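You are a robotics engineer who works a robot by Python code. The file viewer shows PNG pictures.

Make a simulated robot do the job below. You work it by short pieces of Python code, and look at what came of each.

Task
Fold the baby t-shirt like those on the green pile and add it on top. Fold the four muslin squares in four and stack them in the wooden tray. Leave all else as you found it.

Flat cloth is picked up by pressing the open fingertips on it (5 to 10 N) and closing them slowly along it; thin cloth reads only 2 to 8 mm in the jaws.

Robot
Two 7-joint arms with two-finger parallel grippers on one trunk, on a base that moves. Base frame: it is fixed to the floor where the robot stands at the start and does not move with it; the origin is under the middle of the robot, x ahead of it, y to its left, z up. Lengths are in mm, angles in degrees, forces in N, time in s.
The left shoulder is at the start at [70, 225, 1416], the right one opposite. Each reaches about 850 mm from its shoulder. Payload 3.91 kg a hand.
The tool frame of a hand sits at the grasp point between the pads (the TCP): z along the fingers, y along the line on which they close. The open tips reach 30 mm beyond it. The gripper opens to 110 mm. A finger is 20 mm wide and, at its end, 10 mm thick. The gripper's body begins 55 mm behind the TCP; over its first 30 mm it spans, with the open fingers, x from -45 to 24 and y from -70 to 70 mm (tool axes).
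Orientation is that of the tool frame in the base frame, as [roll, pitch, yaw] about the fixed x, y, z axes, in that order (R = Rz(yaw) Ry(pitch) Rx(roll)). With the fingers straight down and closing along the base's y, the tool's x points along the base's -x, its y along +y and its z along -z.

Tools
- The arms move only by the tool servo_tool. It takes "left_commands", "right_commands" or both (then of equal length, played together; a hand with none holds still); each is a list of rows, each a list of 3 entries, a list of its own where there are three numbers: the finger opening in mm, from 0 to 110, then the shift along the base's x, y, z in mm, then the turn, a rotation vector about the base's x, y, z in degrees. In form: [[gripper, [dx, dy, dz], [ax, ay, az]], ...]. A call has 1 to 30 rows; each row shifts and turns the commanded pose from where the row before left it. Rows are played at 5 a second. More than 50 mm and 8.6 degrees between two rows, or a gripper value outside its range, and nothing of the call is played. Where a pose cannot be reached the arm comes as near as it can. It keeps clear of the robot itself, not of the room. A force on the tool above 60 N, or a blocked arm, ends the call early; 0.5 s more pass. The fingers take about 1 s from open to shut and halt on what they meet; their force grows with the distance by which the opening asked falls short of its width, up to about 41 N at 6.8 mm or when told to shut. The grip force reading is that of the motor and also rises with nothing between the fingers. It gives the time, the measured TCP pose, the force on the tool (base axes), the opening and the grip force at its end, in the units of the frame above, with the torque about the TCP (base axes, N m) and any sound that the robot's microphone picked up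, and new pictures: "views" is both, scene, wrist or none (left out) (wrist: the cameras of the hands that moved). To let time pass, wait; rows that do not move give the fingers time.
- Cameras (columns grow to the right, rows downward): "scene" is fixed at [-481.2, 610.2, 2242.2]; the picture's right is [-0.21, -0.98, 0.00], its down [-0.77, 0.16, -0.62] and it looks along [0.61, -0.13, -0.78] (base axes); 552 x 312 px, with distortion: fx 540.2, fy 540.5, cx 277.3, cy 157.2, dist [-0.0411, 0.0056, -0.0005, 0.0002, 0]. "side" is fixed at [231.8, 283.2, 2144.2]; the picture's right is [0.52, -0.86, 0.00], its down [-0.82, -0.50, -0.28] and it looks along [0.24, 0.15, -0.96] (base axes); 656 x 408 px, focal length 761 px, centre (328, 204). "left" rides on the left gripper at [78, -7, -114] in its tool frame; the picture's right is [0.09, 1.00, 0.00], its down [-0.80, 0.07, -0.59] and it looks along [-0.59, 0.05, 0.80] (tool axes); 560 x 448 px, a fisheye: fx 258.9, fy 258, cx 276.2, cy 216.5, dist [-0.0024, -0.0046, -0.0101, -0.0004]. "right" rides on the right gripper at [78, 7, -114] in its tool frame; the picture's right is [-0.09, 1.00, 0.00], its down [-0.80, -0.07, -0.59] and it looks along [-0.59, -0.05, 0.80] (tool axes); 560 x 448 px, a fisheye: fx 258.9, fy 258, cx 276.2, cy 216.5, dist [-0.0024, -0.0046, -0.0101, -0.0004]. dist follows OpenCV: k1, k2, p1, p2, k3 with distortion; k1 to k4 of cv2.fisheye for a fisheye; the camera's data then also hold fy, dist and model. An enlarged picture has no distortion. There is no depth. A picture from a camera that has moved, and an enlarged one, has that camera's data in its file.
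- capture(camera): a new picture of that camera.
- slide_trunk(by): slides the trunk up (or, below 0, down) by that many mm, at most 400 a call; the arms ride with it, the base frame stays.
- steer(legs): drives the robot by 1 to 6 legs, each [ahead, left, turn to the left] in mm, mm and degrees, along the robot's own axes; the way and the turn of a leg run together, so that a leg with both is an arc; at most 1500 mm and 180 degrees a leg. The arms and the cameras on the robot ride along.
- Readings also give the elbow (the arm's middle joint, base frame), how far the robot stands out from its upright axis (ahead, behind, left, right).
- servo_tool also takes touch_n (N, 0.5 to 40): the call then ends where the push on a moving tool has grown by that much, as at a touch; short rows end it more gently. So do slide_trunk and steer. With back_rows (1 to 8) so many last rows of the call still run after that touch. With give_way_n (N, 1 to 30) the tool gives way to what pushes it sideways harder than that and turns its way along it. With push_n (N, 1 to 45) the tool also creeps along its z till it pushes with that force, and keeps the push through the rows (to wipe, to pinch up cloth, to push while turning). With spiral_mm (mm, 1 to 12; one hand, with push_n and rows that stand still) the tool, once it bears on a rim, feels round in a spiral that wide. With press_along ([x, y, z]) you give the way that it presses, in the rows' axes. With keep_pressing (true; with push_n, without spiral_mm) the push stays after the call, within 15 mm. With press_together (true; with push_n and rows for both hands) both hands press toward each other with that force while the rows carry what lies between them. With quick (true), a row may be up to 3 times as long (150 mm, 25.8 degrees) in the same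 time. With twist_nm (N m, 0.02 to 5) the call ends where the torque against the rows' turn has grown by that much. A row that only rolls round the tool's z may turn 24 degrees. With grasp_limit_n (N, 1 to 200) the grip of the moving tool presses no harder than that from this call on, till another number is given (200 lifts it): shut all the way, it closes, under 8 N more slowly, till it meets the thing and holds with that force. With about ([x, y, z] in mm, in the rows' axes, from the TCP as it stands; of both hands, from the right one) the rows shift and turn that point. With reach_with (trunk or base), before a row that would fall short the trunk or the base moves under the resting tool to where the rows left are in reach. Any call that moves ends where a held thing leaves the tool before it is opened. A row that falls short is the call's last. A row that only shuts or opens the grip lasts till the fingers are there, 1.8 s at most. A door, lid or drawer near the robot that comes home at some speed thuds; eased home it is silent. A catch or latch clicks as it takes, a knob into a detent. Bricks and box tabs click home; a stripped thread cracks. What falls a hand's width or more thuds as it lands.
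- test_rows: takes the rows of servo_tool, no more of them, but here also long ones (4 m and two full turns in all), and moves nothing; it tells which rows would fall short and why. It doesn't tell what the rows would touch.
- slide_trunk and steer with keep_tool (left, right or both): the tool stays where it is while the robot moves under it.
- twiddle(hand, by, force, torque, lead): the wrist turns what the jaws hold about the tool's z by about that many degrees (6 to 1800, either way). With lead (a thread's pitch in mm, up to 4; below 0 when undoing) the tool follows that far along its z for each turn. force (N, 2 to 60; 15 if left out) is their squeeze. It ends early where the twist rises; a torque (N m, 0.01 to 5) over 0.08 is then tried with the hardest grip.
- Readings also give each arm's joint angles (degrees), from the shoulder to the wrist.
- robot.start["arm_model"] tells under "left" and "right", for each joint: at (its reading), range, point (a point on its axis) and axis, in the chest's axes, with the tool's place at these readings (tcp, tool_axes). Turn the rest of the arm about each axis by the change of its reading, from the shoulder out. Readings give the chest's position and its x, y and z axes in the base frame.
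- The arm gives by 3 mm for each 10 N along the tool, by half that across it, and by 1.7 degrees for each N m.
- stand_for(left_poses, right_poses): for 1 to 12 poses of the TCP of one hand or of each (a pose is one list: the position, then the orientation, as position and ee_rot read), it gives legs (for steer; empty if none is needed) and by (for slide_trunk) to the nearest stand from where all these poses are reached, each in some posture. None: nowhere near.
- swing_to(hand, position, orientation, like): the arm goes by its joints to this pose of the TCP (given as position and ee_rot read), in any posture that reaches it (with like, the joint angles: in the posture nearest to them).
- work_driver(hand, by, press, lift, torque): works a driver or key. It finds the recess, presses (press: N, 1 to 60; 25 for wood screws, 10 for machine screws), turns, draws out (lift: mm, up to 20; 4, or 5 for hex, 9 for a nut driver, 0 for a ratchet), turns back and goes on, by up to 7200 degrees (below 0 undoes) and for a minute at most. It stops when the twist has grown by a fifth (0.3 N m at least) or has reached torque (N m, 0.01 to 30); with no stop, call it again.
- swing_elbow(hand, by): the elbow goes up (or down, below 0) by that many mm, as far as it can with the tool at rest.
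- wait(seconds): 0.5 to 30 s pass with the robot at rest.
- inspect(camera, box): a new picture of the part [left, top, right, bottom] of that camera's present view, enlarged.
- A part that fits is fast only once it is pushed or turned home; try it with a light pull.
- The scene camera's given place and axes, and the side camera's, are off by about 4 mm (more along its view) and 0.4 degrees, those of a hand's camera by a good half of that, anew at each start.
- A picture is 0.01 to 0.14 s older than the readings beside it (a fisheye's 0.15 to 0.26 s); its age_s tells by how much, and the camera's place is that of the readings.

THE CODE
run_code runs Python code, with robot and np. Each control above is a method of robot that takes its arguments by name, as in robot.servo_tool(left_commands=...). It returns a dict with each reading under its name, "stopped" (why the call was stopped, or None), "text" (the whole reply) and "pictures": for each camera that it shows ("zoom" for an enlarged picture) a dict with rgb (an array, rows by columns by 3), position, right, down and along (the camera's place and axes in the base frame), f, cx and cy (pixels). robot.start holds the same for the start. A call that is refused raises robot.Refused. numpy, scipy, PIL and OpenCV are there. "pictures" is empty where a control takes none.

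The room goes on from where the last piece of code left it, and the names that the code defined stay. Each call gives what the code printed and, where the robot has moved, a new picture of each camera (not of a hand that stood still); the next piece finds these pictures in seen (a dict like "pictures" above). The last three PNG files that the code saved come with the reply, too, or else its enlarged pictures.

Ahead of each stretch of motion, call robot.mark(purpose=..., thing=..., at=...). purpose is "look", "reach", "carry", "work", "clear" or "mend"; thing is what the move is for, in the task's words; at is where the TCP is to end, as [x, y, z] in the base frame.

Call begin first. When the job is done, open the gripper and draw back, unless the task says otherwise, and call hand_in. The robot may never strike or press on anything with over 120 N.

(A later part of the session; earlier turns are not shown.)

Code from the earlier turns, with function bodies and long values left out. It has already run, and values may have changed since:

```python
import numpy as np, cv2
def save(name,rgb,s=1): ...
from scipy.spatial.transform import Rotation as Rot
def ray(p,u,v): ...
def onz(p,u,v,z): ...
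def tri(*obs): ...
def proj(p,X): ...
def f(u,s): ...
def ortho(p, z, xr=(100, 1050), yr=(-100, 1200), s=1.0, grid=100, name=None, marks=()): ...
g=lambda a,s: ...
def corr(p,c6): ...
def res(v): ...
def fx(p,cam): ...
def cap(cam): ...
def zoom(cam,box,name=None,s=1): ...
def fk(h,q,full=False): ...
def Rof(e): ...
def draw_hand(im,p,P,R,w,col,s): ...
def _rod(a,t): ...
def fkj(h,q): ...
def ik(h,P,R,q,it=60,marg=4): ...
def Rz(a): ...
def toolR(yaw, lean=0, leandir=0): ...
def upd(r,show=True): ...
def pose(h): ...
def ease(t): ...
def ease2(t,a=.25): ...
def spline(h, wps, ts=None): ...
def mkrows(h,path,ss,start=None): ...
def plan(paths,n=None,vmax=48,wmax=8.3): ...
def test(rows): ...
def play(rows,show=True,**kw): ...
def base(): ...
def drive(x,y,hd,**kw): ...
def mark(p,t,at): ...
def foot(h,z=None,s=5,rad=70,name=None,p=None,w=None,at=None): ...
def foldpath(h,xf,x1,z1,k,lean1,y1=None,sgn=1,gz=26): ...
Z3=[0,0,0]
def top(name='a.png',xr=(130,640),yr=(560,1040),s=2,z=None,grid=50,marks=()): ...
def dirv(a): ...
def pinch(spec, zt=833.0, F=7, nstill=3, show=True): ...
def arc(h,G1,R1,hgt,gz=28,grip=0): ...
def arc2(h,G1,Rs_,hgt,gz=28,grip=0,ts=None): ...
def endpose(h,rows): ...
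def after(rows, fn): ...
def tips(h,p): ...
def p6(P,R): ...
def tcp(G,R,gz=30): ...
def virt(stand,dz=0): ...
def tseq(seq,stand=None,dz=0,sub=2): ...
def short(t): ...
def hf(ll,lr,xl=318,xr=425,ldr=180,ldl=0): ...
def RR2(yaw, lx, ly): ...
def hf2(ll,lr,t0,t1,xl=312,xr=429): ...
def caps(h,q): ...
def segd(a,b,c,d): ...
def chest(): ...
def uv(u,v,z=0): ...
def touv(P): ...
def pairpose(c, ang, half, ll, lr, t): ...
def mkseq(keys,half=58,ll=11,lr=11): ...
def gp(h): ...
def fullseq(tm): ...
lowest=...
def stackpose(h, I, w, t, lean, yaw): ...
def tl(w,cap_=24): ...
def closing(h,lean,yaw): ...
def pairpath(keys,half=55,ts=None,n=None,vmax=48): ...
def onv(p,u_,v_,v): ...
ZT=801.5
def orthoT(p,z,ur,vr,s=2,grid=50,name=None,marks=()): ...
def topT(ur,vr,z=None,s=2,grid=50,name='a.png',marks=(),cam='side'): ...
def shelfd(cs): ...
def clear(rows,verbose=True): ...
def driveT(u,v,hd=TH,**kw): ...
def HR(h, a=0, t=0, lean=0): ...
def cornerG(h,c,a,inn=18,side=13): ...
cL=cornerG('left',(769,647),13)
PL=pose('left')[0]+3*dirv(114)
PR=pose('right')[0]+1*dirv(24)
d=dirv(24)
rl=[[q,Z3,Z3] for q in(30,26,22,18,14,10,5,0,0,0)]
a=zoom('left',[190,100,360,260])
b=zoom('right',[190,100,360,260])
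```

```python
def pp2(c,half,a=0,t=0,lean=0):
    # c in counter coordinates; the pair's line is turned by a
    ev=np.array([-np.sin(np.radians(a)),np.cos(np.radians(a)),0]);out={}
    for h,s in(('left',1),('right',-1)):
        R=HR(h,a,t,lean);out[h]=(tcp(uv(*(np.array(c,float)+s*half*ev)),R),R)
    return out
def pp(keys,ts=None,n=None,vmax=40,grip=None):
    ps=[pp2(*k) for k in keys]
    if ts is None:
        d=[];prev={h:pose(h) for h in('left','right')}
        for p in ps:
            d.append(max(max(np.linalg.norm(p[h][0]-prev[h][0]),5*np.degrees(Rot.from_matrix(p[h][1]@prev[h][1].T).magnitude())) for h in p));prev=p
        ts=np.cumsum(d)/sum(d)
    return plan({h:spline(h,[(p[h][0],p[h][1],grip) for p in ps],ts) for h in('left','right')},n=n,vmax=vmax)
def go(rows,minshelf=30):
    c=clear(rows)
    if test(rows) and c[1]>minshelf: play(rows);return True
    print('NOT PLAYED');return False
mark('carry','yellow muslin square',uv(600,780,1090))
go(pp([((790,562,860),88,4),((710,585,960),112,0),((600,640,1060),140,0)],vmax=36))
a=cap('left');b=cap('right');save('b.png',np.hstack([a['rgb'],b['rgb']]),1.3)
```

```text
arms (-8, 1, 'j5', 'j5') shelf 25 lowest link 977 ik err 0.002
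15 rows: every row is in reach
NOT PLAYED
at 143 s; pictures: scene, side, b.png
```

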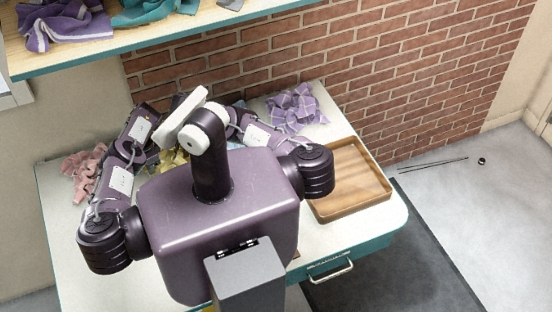

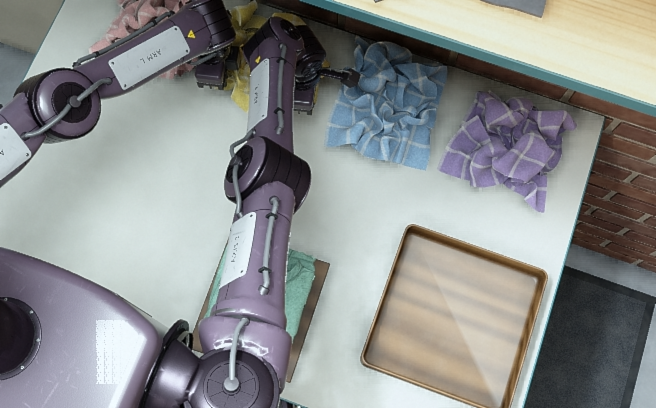

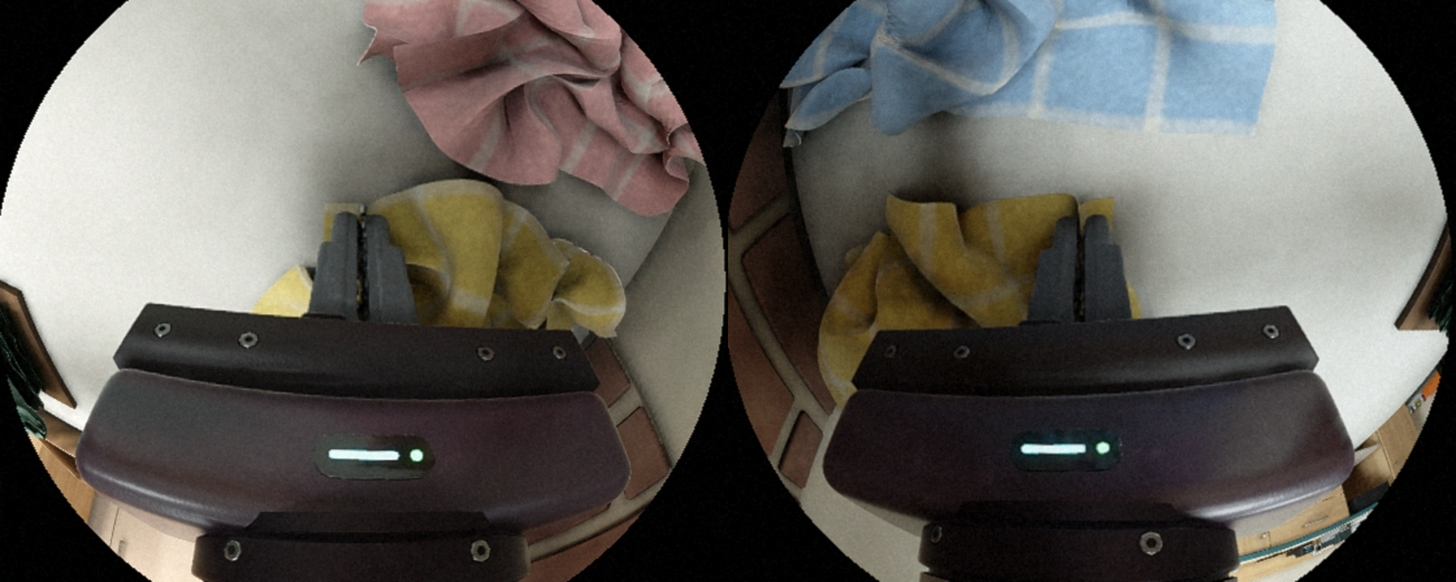

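```python
mark('carry','yellow muslin square',uv(590,780,1050))
go(pp([((788,562,855),88,4,4),((700,585,935),112,0,10),((590,640,1025),140,0,12)],vmax=36))
a=cap('left');b=cap('right');save('b.png',np.hstack([a['rgb'],b['rgb']]),1.3)
```

```text
arms (-6, 1, 'j5', 'j5') shelf 83 lowest link 978 ik err 0.002
14 rows: every row is in reach
t=146.5 stop=None
 l p=[418.7, 879.5, 1052.4] rot=[168.0, 0.3, 101.4] F=[2.3, -0.6, 0.7] w=2.2 gf=41.0 q=[112.9, 60.8, -113.4, 133.7, -76.0, -5.8, 71.3] el=[204.0, 1102.0, 1361.0]
 r p=[474.7, 602.3, 1051.4] rot=[-168.0, 0.0, -78.8] F=[-0.6, -1.4, -0.2] w=1.9 gf=41.5 q=[113.8, 24.7, -112.0, 125.0, -70.0, -0.9, 98.1] el=[468.0, 327.0, 1412.0]
 | left joints allow a turn about the tool's z of: [240.0, -100.0] / right joints allow a turn about the tool's z of: [70.0, -280.0]
at 147 s; pictures: scene, right, left, side, b.png
```

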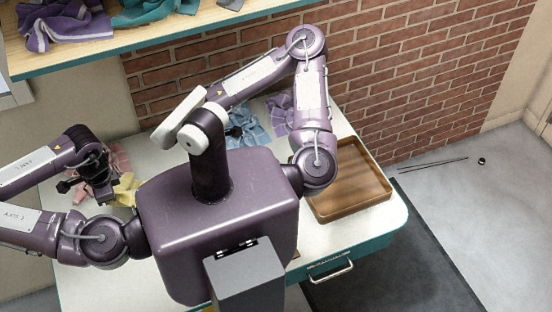

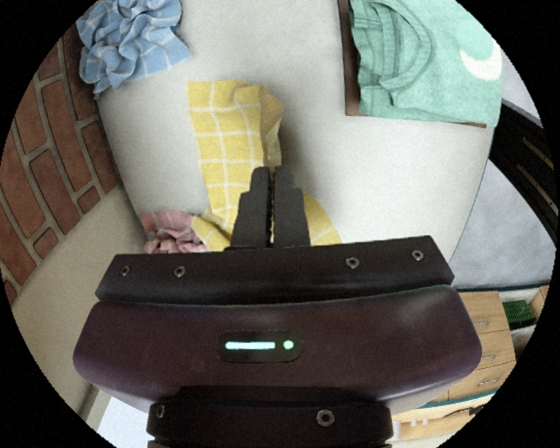

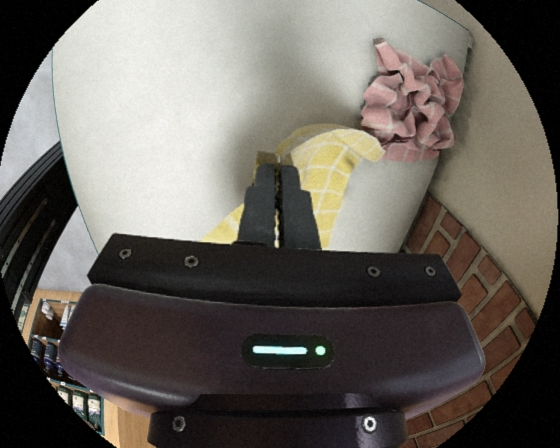

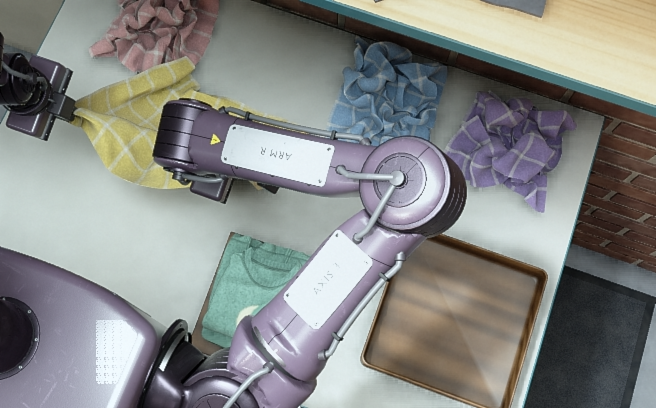

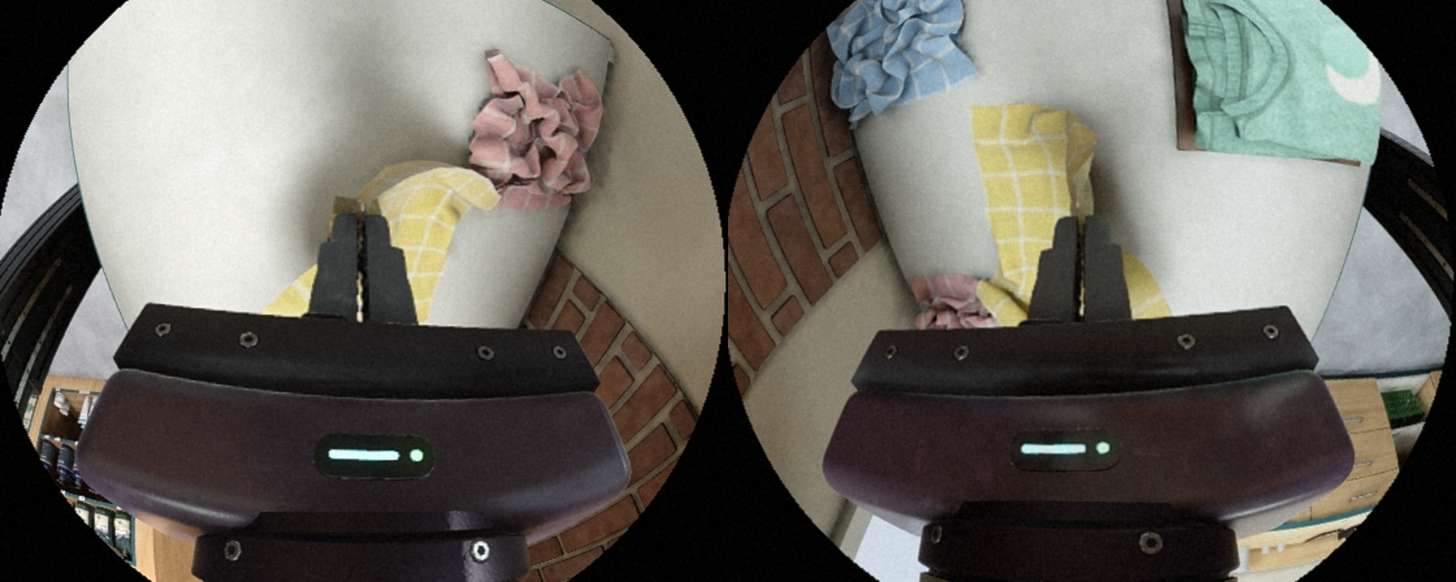

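```python
pr=zoom('right',[170,60,360,260]);orthoT(pr,ZT+1,(560,820),(420,800),3,20,'a.png')
zoom('side',[60,40,300,210],'b.png',2);
```

```text
at 147 s; pictures: a.png, b.png
```

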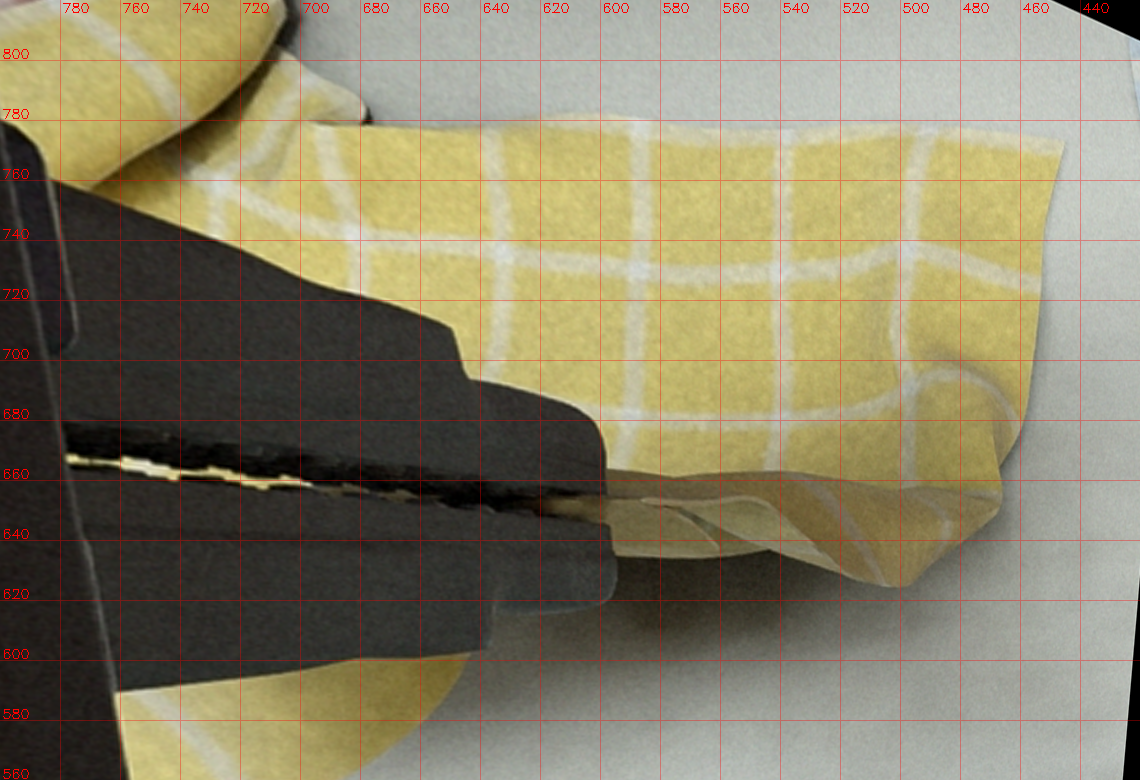

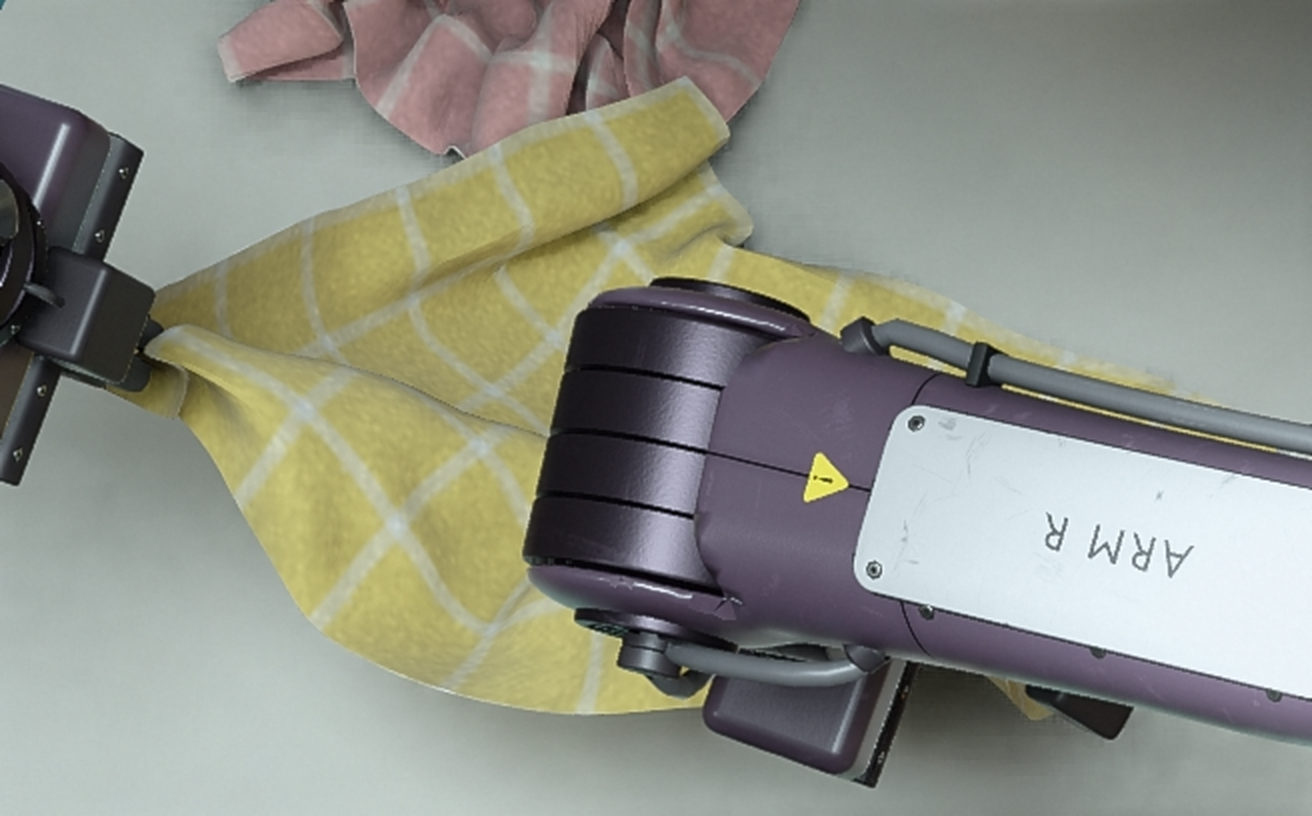

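```python
mark('carry','yellow muslin square',uv(370,915,1190))
upd(robot.slide_trunk(by=115))
driveT(-15,690)
go(pp([((375,750,1160),166,0,0)],vmax=25))
a=cap('left');b=cap('right');save('b.png',np.hstack([a['rgb'],b['rgb']]),1.3)
```

```text
t=148.5 stop=None
 l p=[419.5, 880.1, 1166.3] rot=[168.1, 0.3, 101.4] F=[-0.1, 0.4, 0.9] w=2.2 gf=40.8 q=[112.9, 60.7, -113.8, 133.7, -75.8, -5.9, 71.2] el=[204.0, 1102.0, 1476.0]
 r p=[475.6, 602.9, 1165.3] rot=[-168.0, 0.0, -78.8] F=[-1.5, -0.1, -0.2] w=1.9 gf=41.0 q=[113.8, 24.6, -112.3, 124.9, -69.8, -1.0, 98.1] el=[468.0, 328.0, 1527.0]
t=150.9 stop=None
 l p=[191.3, 962.4, 1167.5] rot=[167.9, 0.3, 101.2] F=[0.5, 0.9, 2.1] w=2.2 gf=41.0 q=[113.0, 60.8, -113.7, 133.7, -75.8, -5.9, 71.2] el=[-21.0, 1185.0, 1477.0]
 r p=[246.2, 684.5, 1167.0] rot=[-167.9, -0.1, -78.9] F=[-0.2, -0.4, -0.3] w=1.9 gf=41.3 q=[113.9, 24.7, -112.2, 125.0, -69.8, -0.9, 98.1] el=[240.0, 409.0, 1527.0]
[-143.6  674.2   11.3]
arms (177, 1, 'j6', 'j6') shelf 244 lowest link 1319 ik err 0.0
2 rows: every row is in reach
t=152.8 stop=None
 l p=[194.9, 968.3, 1188.8] rot=[179.9, 0.1, 101.3] F=[0.0, 1.7, 1.3] w=2.2 gf=41.3 q=[121.6, 55.1, -119.5, 125.4, -77.3, 12.4, 67.4] el=[-7.0, 1170.0, 1510.0]
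 r p=[257.1, 644.4, 1189.2] rot=[-180.0, -0.2, -78.8] F=[-0.9, 0.4, -0.4] w=1.9 gf=41.2 q=[118.1, 32.5, -113.8, 121.4, -71.1, 15.7, 86.5] el=[224.0, 368.0, 1537.0]
 | left joints allow a turn about the tool's z of: [240.0, -100.0] / right joints allow a turn about the tool's z of: [90.0, -270.0]
at 153 s; pictures: scene, right, left, side, b.png
```

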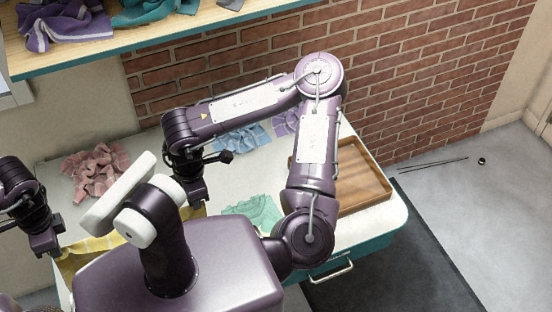

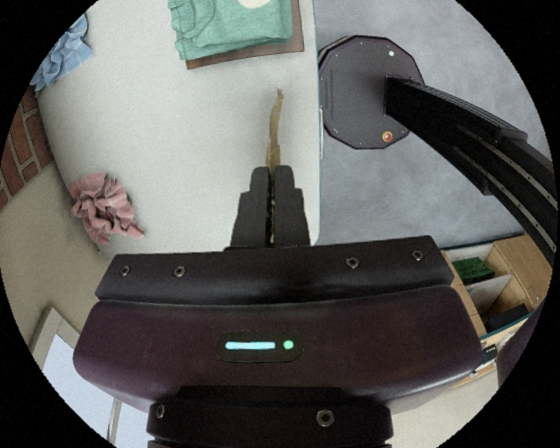

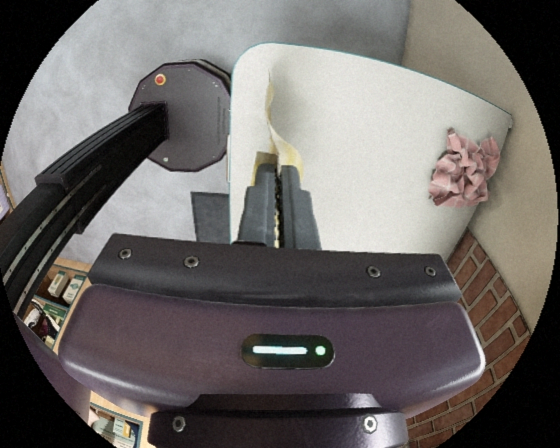

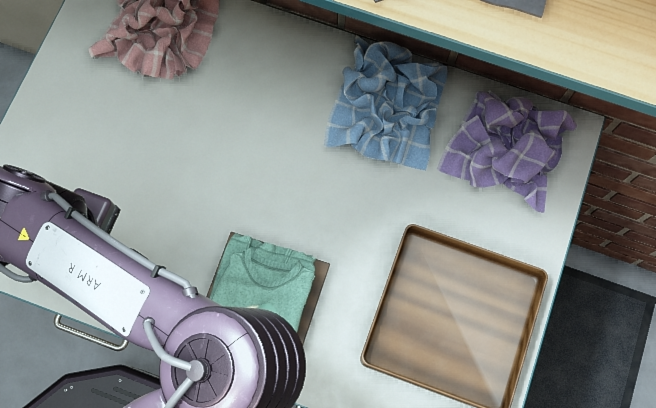

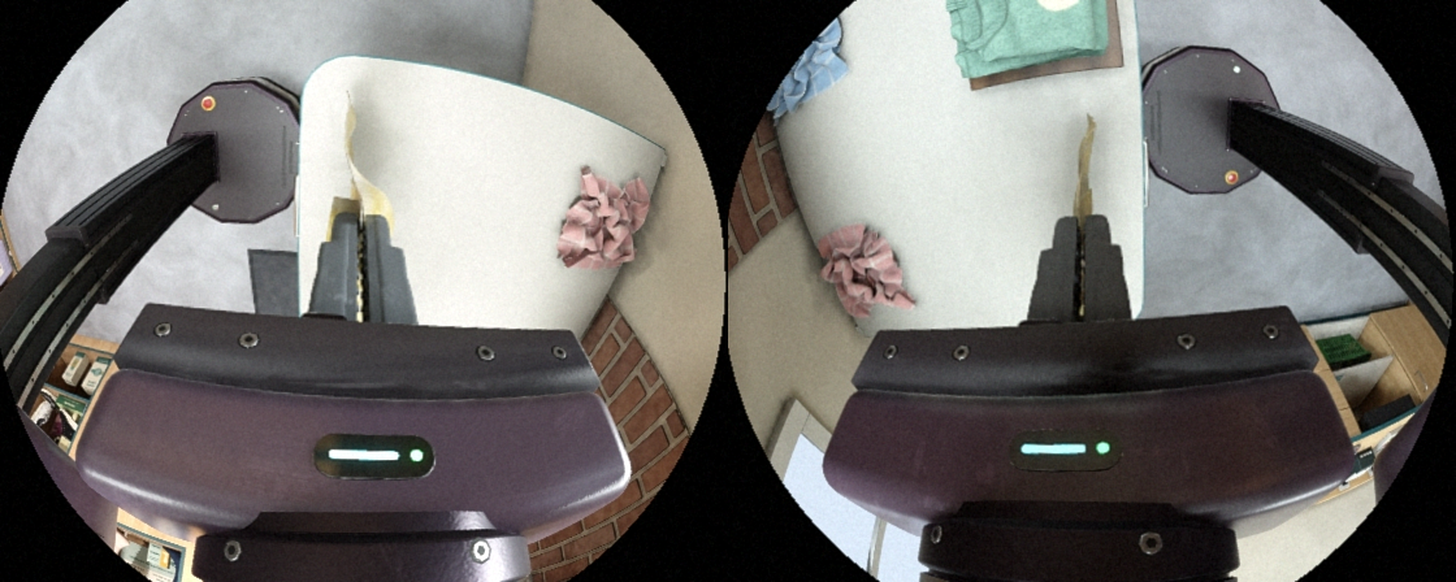

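```python
zs_=zoom('scene',[30,185,220,312],'a.png',2)
a=zoom('left',[215,55,335,200]);b=zoom('right',[215,70,335,200]);save('b.png',np.hstack([a['rgb'],b['rgb']]),1.2)
pl=cap('left');pr=cap('right')
print([onv(pl,268,71,v) for v in(930,935,940)],[onv(pr,279,88,v) for v in(570,565,560)])
print(touv(gp('left')),touv(gp('right')))
```

```text
[array([352.7, 930. , 504. ]), array([354.2, 935. , 570.4]), array([355.7, 940. , 636.9])] [array([370. , 570. , 832.6]), array([370., 565., 869.]), array([370. , 560. , 905.4])]
[ 377.7  912.6 1158.8] [ 376.4  582.7 1159.2]
at 154 s; pictures: a.png, b.png
```

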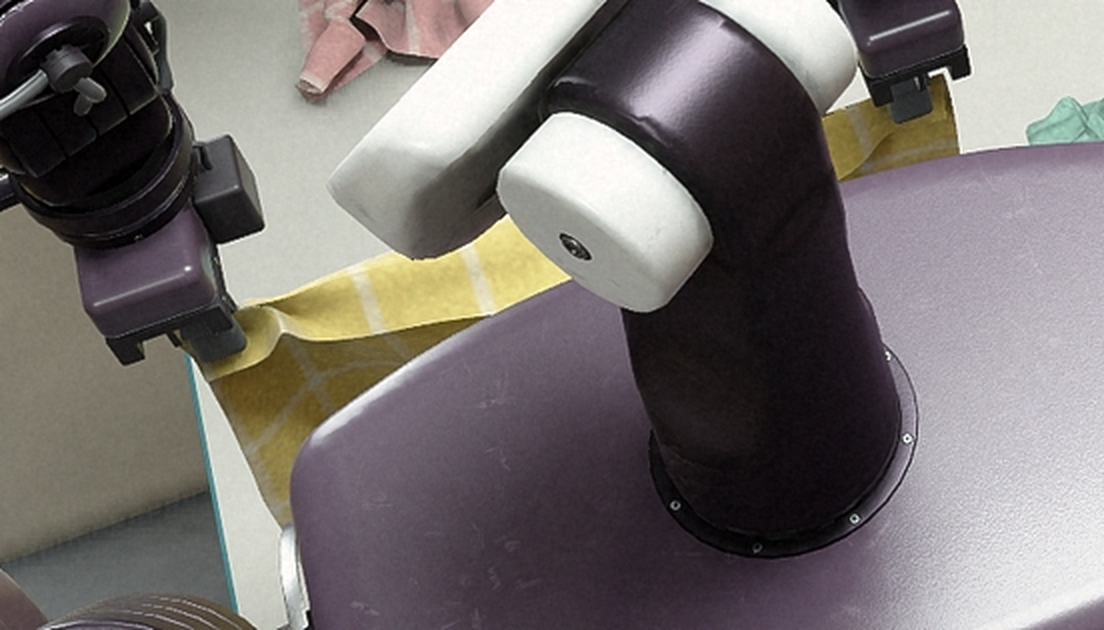

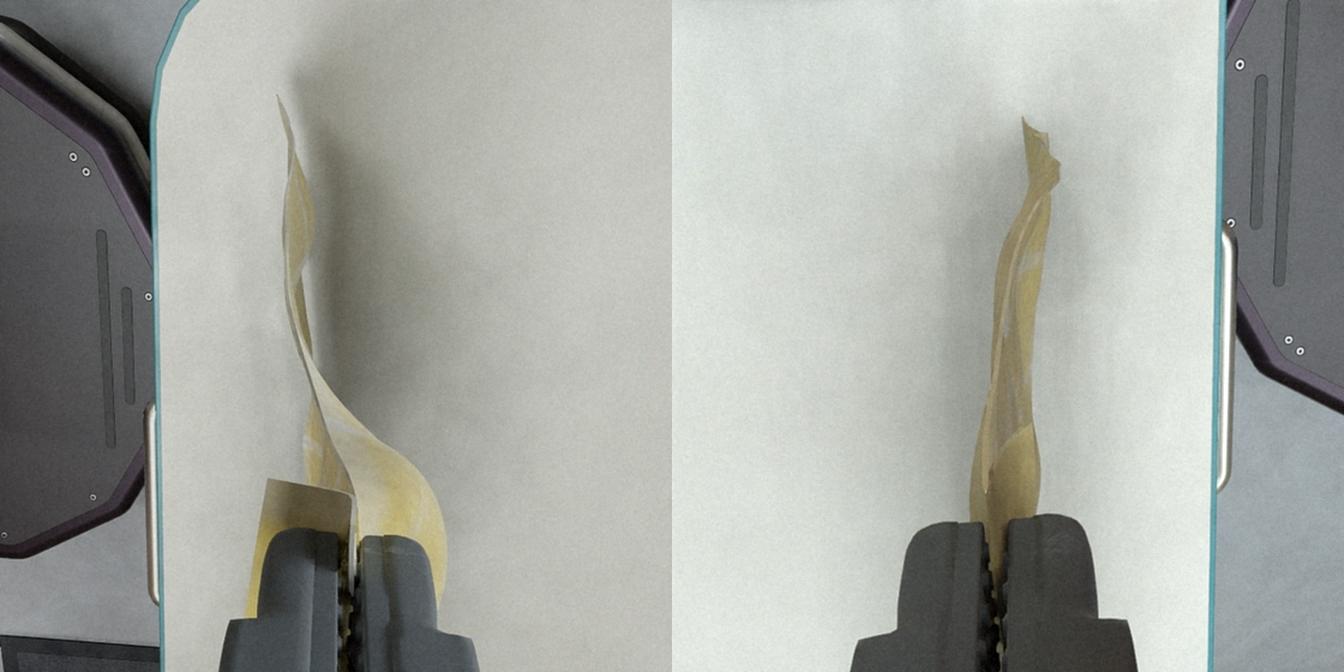

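```python
mark('work','yellow muslin square',uv(535,920,975))
go(pp([((335,745,1145),172,0),((325,745,1126),173,0),((365,745,1106),173,0),((440,745,1042),173,0),((540,745,948),173,0)],vmax=22))
def hv(ur=(290,600),vr=(500,1000),z=None,s=2.4,name='b.png'):
    z=z or ZT+1;vm=(vr[0]+vr[1])//2
    im=np.hstack([orthoT(cap('left'),z,ur,(vm,vr[1]),s,20),orthoT(cap('right'),z,ur,(vr[0],vm),s,20)]);save(name,im)
hv()
topT((280,620),(500,1000),s=2.4,grid=20);
```

```text
arms (200, 1, 'j6', 'j6') shelf 154 lowest link 1120 ik err 0.002
24 rows: every row is in reach
t=159.6 stop=None
 l p=[352.6, 1005.9, 978.2] rot=[-179.6, 0.0, 100.9] F=[1.1, -1.6, 2.0] w=2.2 gf=41.1 q=[88.3, 28.5, -124.7, 70.0, -55.8, 10.1, 44.8] el=[119.0, 1085.0, 1400.0]
 r p=[419.5, 665.2, 978.4] rot=[179.9, 0.3, -79.0] F=[-0.2, 0.4, 1.3] w=1.9 gf=41.1 q=[88.2, 13.6, -125.8, 66.7, -55.1, 11.8, 57.6] el=[264.0, 469.0, 1399.0]
 | left joints allow a turn about the tool's z of: [230.0, -150.0] / right joints allow a turn about the tool's z of: [140.0, -240.0]
at 160 s; pictures: scene, right, left, side, b.png, a.png
```

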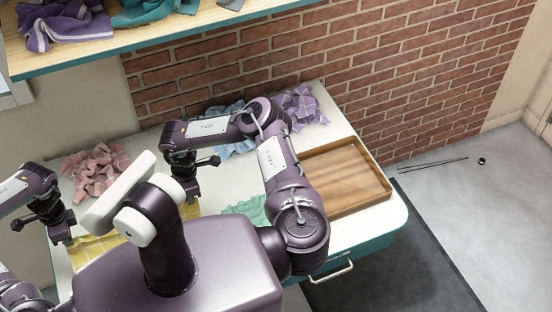

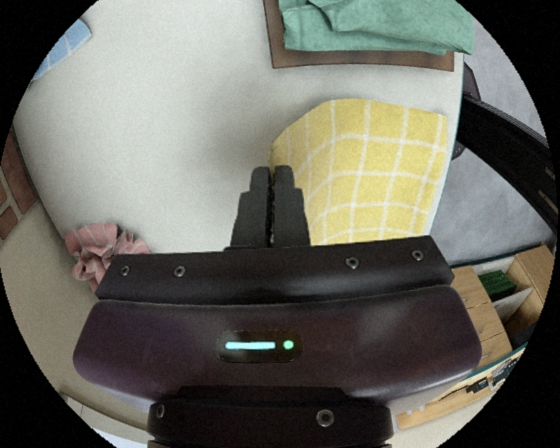

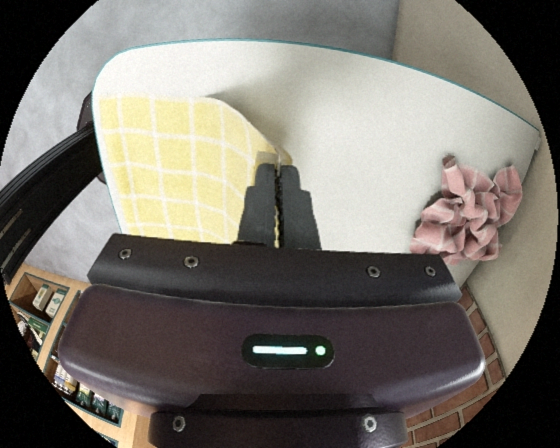

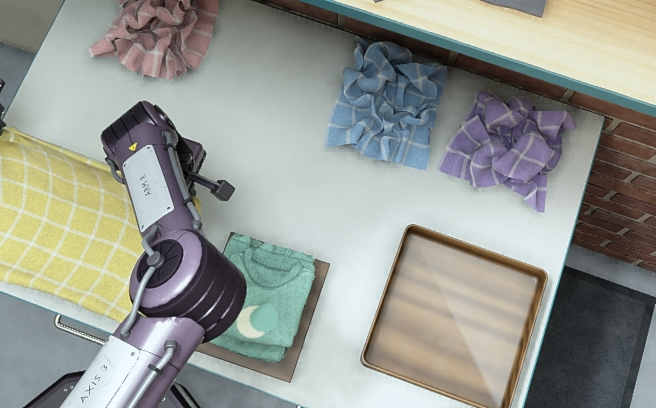

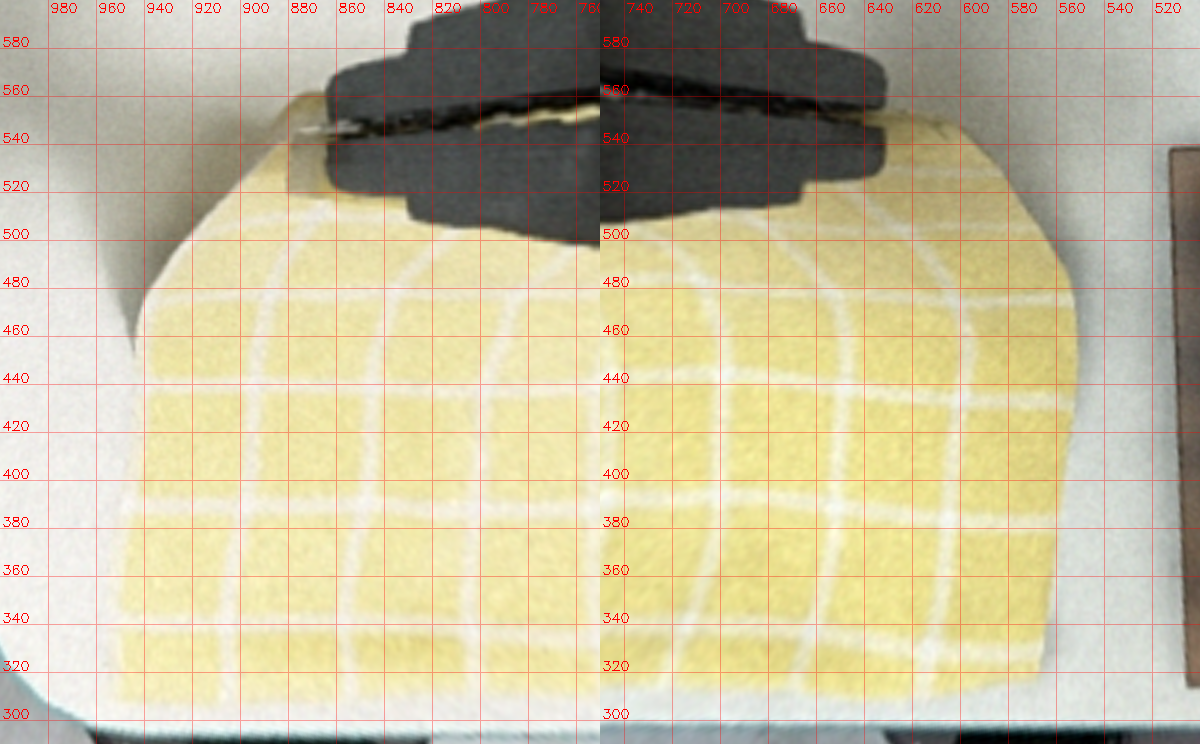

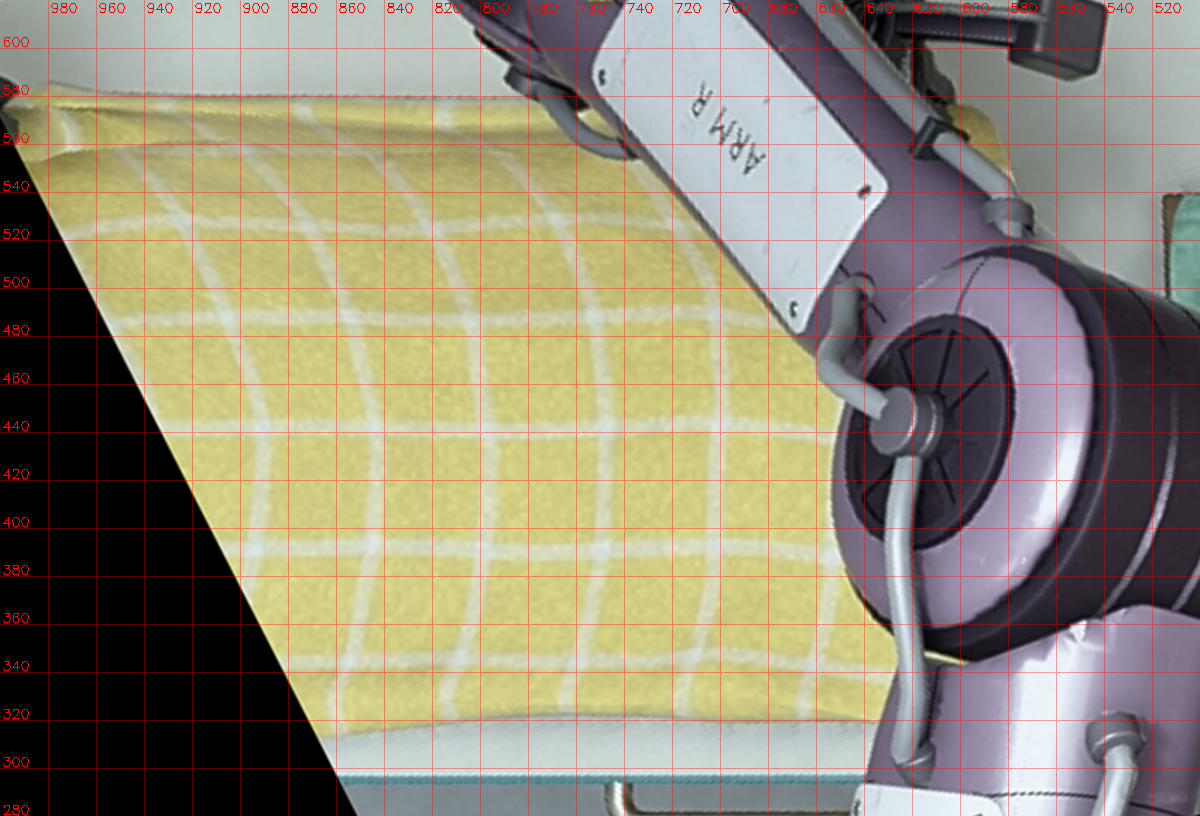

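```python
a=zoom('left',[85,75,185,175]);b=zoom('right',[375,85,465,175]);save('b.png',np.hstack([a['rgb'],b['rgb']]),1.2)
```

```text
at 160 s; pictures: b.png
```

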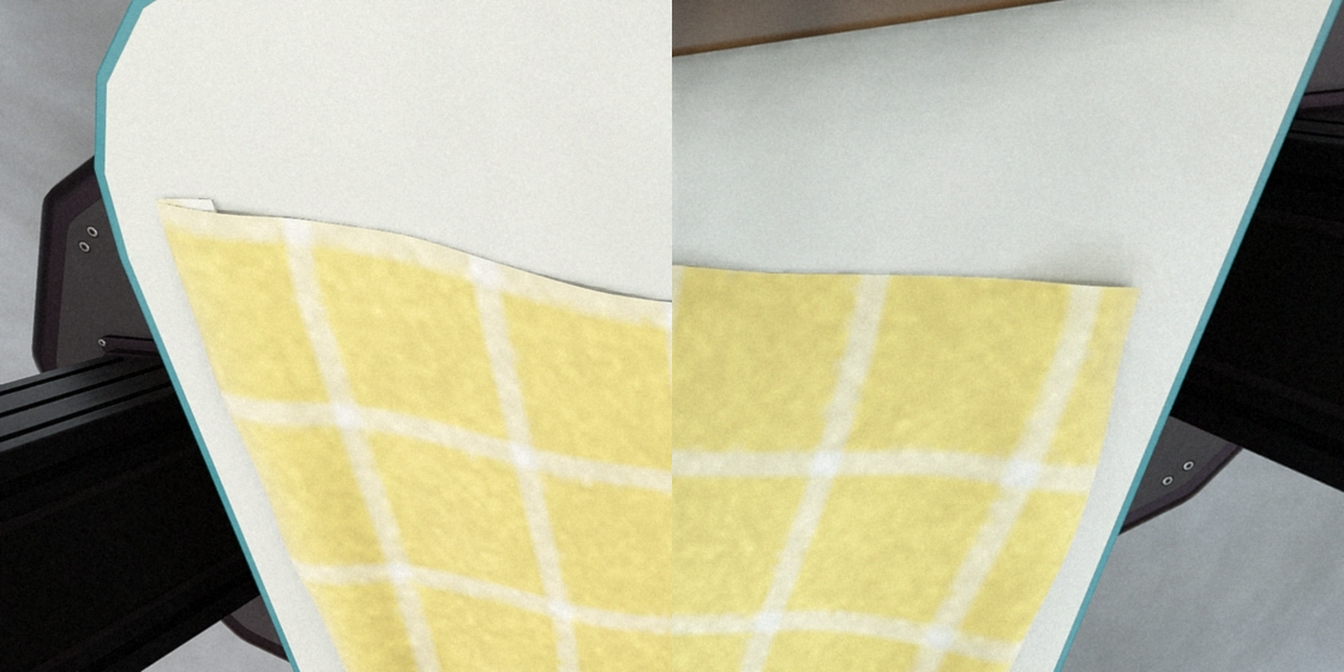

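```python
mark('mend','yellow muslin square',uv(325,925,1200))
go(pp([((440,748,1050),176,0),((350,750,1138),179,0),((322,750,1170),180,0)],vmax=30))
pl=cap('left');pr=cap('right')
a=zoom('left',[215,55,335,200]);b=zoom('right',[215,70,335,200]);save('b.png',np.hstack([a['rgb'],b['rgb']]),1.2)
```

```text
arms (210, 1, 'j5', 'j5') shelf 151 lowest link 1123 ik err 0.002
14 rows: every row is in reach
t=162.9 stop=None
 l p=[135.8, 973.8, 1200.5] rot=[179.9, 0.0, 100.9] F=[2.1, -3.5, -0.3] w=2.2 gf=41.1 q=[129.4, 64.1, -122.4, 137.7, -80.5, 13.5, 69.8] el=[-55.0, 1188.0, 1505.0]
 r p=[204.9, 622.2, 1201.0] rot=[-179.9, 0.0, -79.0] F=[0.0, 3.1, -1.0] w=1.9 gf=40.7 q=[123.4, 37.0, -113.7, 134.1, -69.8, 16.7, 94.7] el=[206.0, 344.0, 1552.0]
 | left joints allow a turn about the tool's z of: [240.0, -100.0] / right joints allow a turn about the tool's z of: [80.0, -270.0]
at 163 s; pictures: scene, right, left, side, b.png
```

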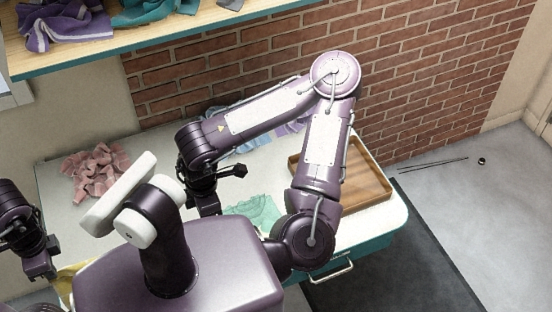

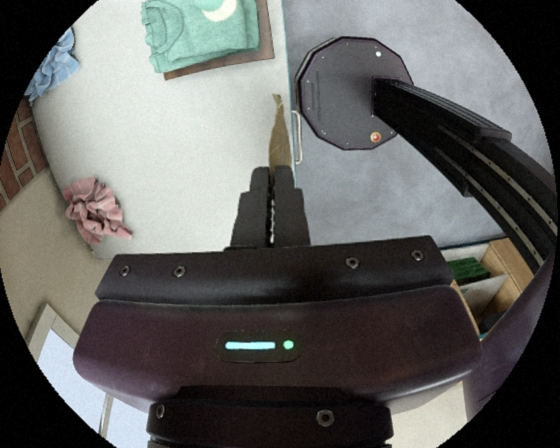

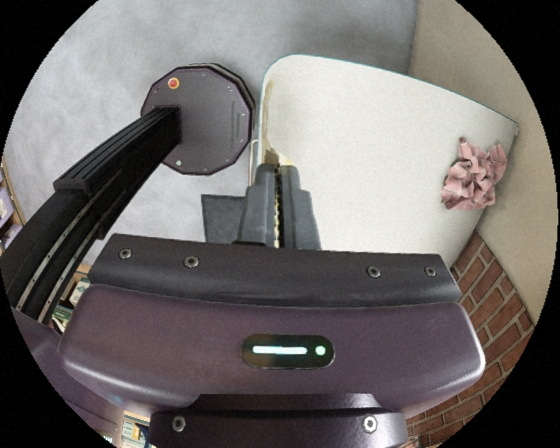

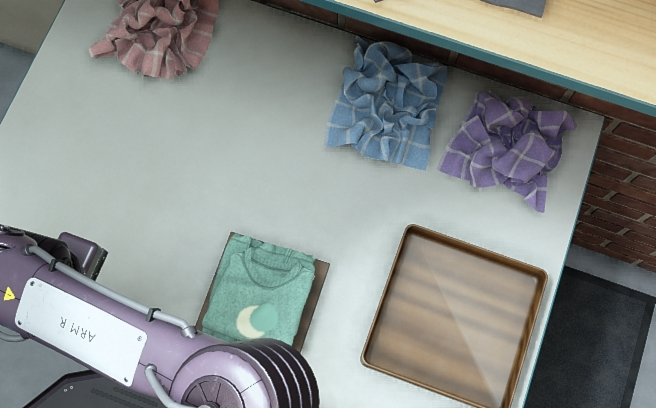

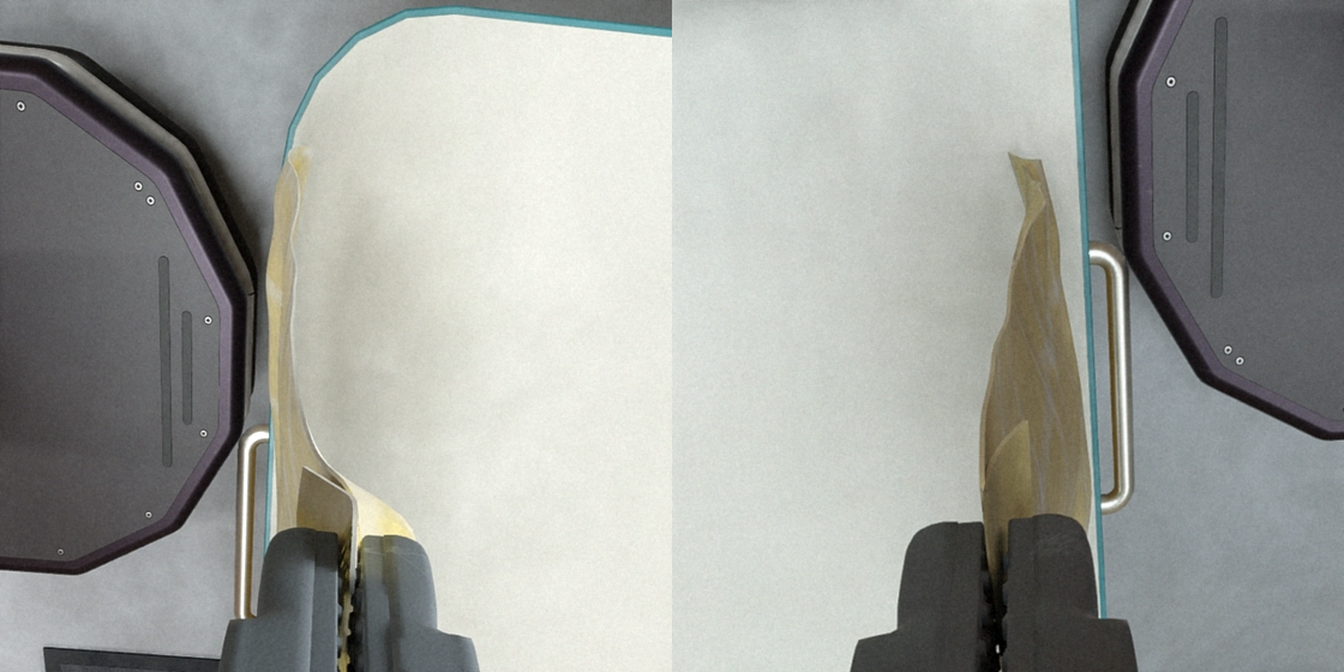

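```python
mark('work','yellow muslin square',uv(562,925,988))
go(pp([((338,750,1148),177,0),((385,750,1124),177,0),((450,750,1066),177,0),((562,750,956),177,0)],vmax=22))
hv()
topT((280,620),(500,1000),s=2.4,grid=20);
```

```text
arms (205, 21, 'j5', 'j5') shelf 135 lowest link 1128 ik err 0.002
21 rows: every row is in reach
t=168.1 stop=None
 l p=[374.7, 1018.7, 985.3] rot=[-180.0, 0.0, 101.4] F=[1.8, -2.2, 1.5] w=2.2 gf=41.2 q=[87.9, 26.4, -124.1, 63.4, -57.0, 12.9, 41.8] el=[125.0, 1076.0, 1397.0]
 r p=[442.5, 670.8, 984.9] rot=[179.9, 0.0, -78.9] F=[-1.9, 1.5, 1.0] w=1.9 gf=40.4 q=[87.8, 10.2, -126.0, 59.2, -56.5, 15.5, 54.5] el=[263.0, 486.0, 1395.0]
 | left joints allow a turn about the tool's z of: [220.0, -150.0] / right joints allow a turn about the tool's z of: [140.0, -240.0]
at 169 s; pictures: scene, right, left, side, b.png, a.png
```

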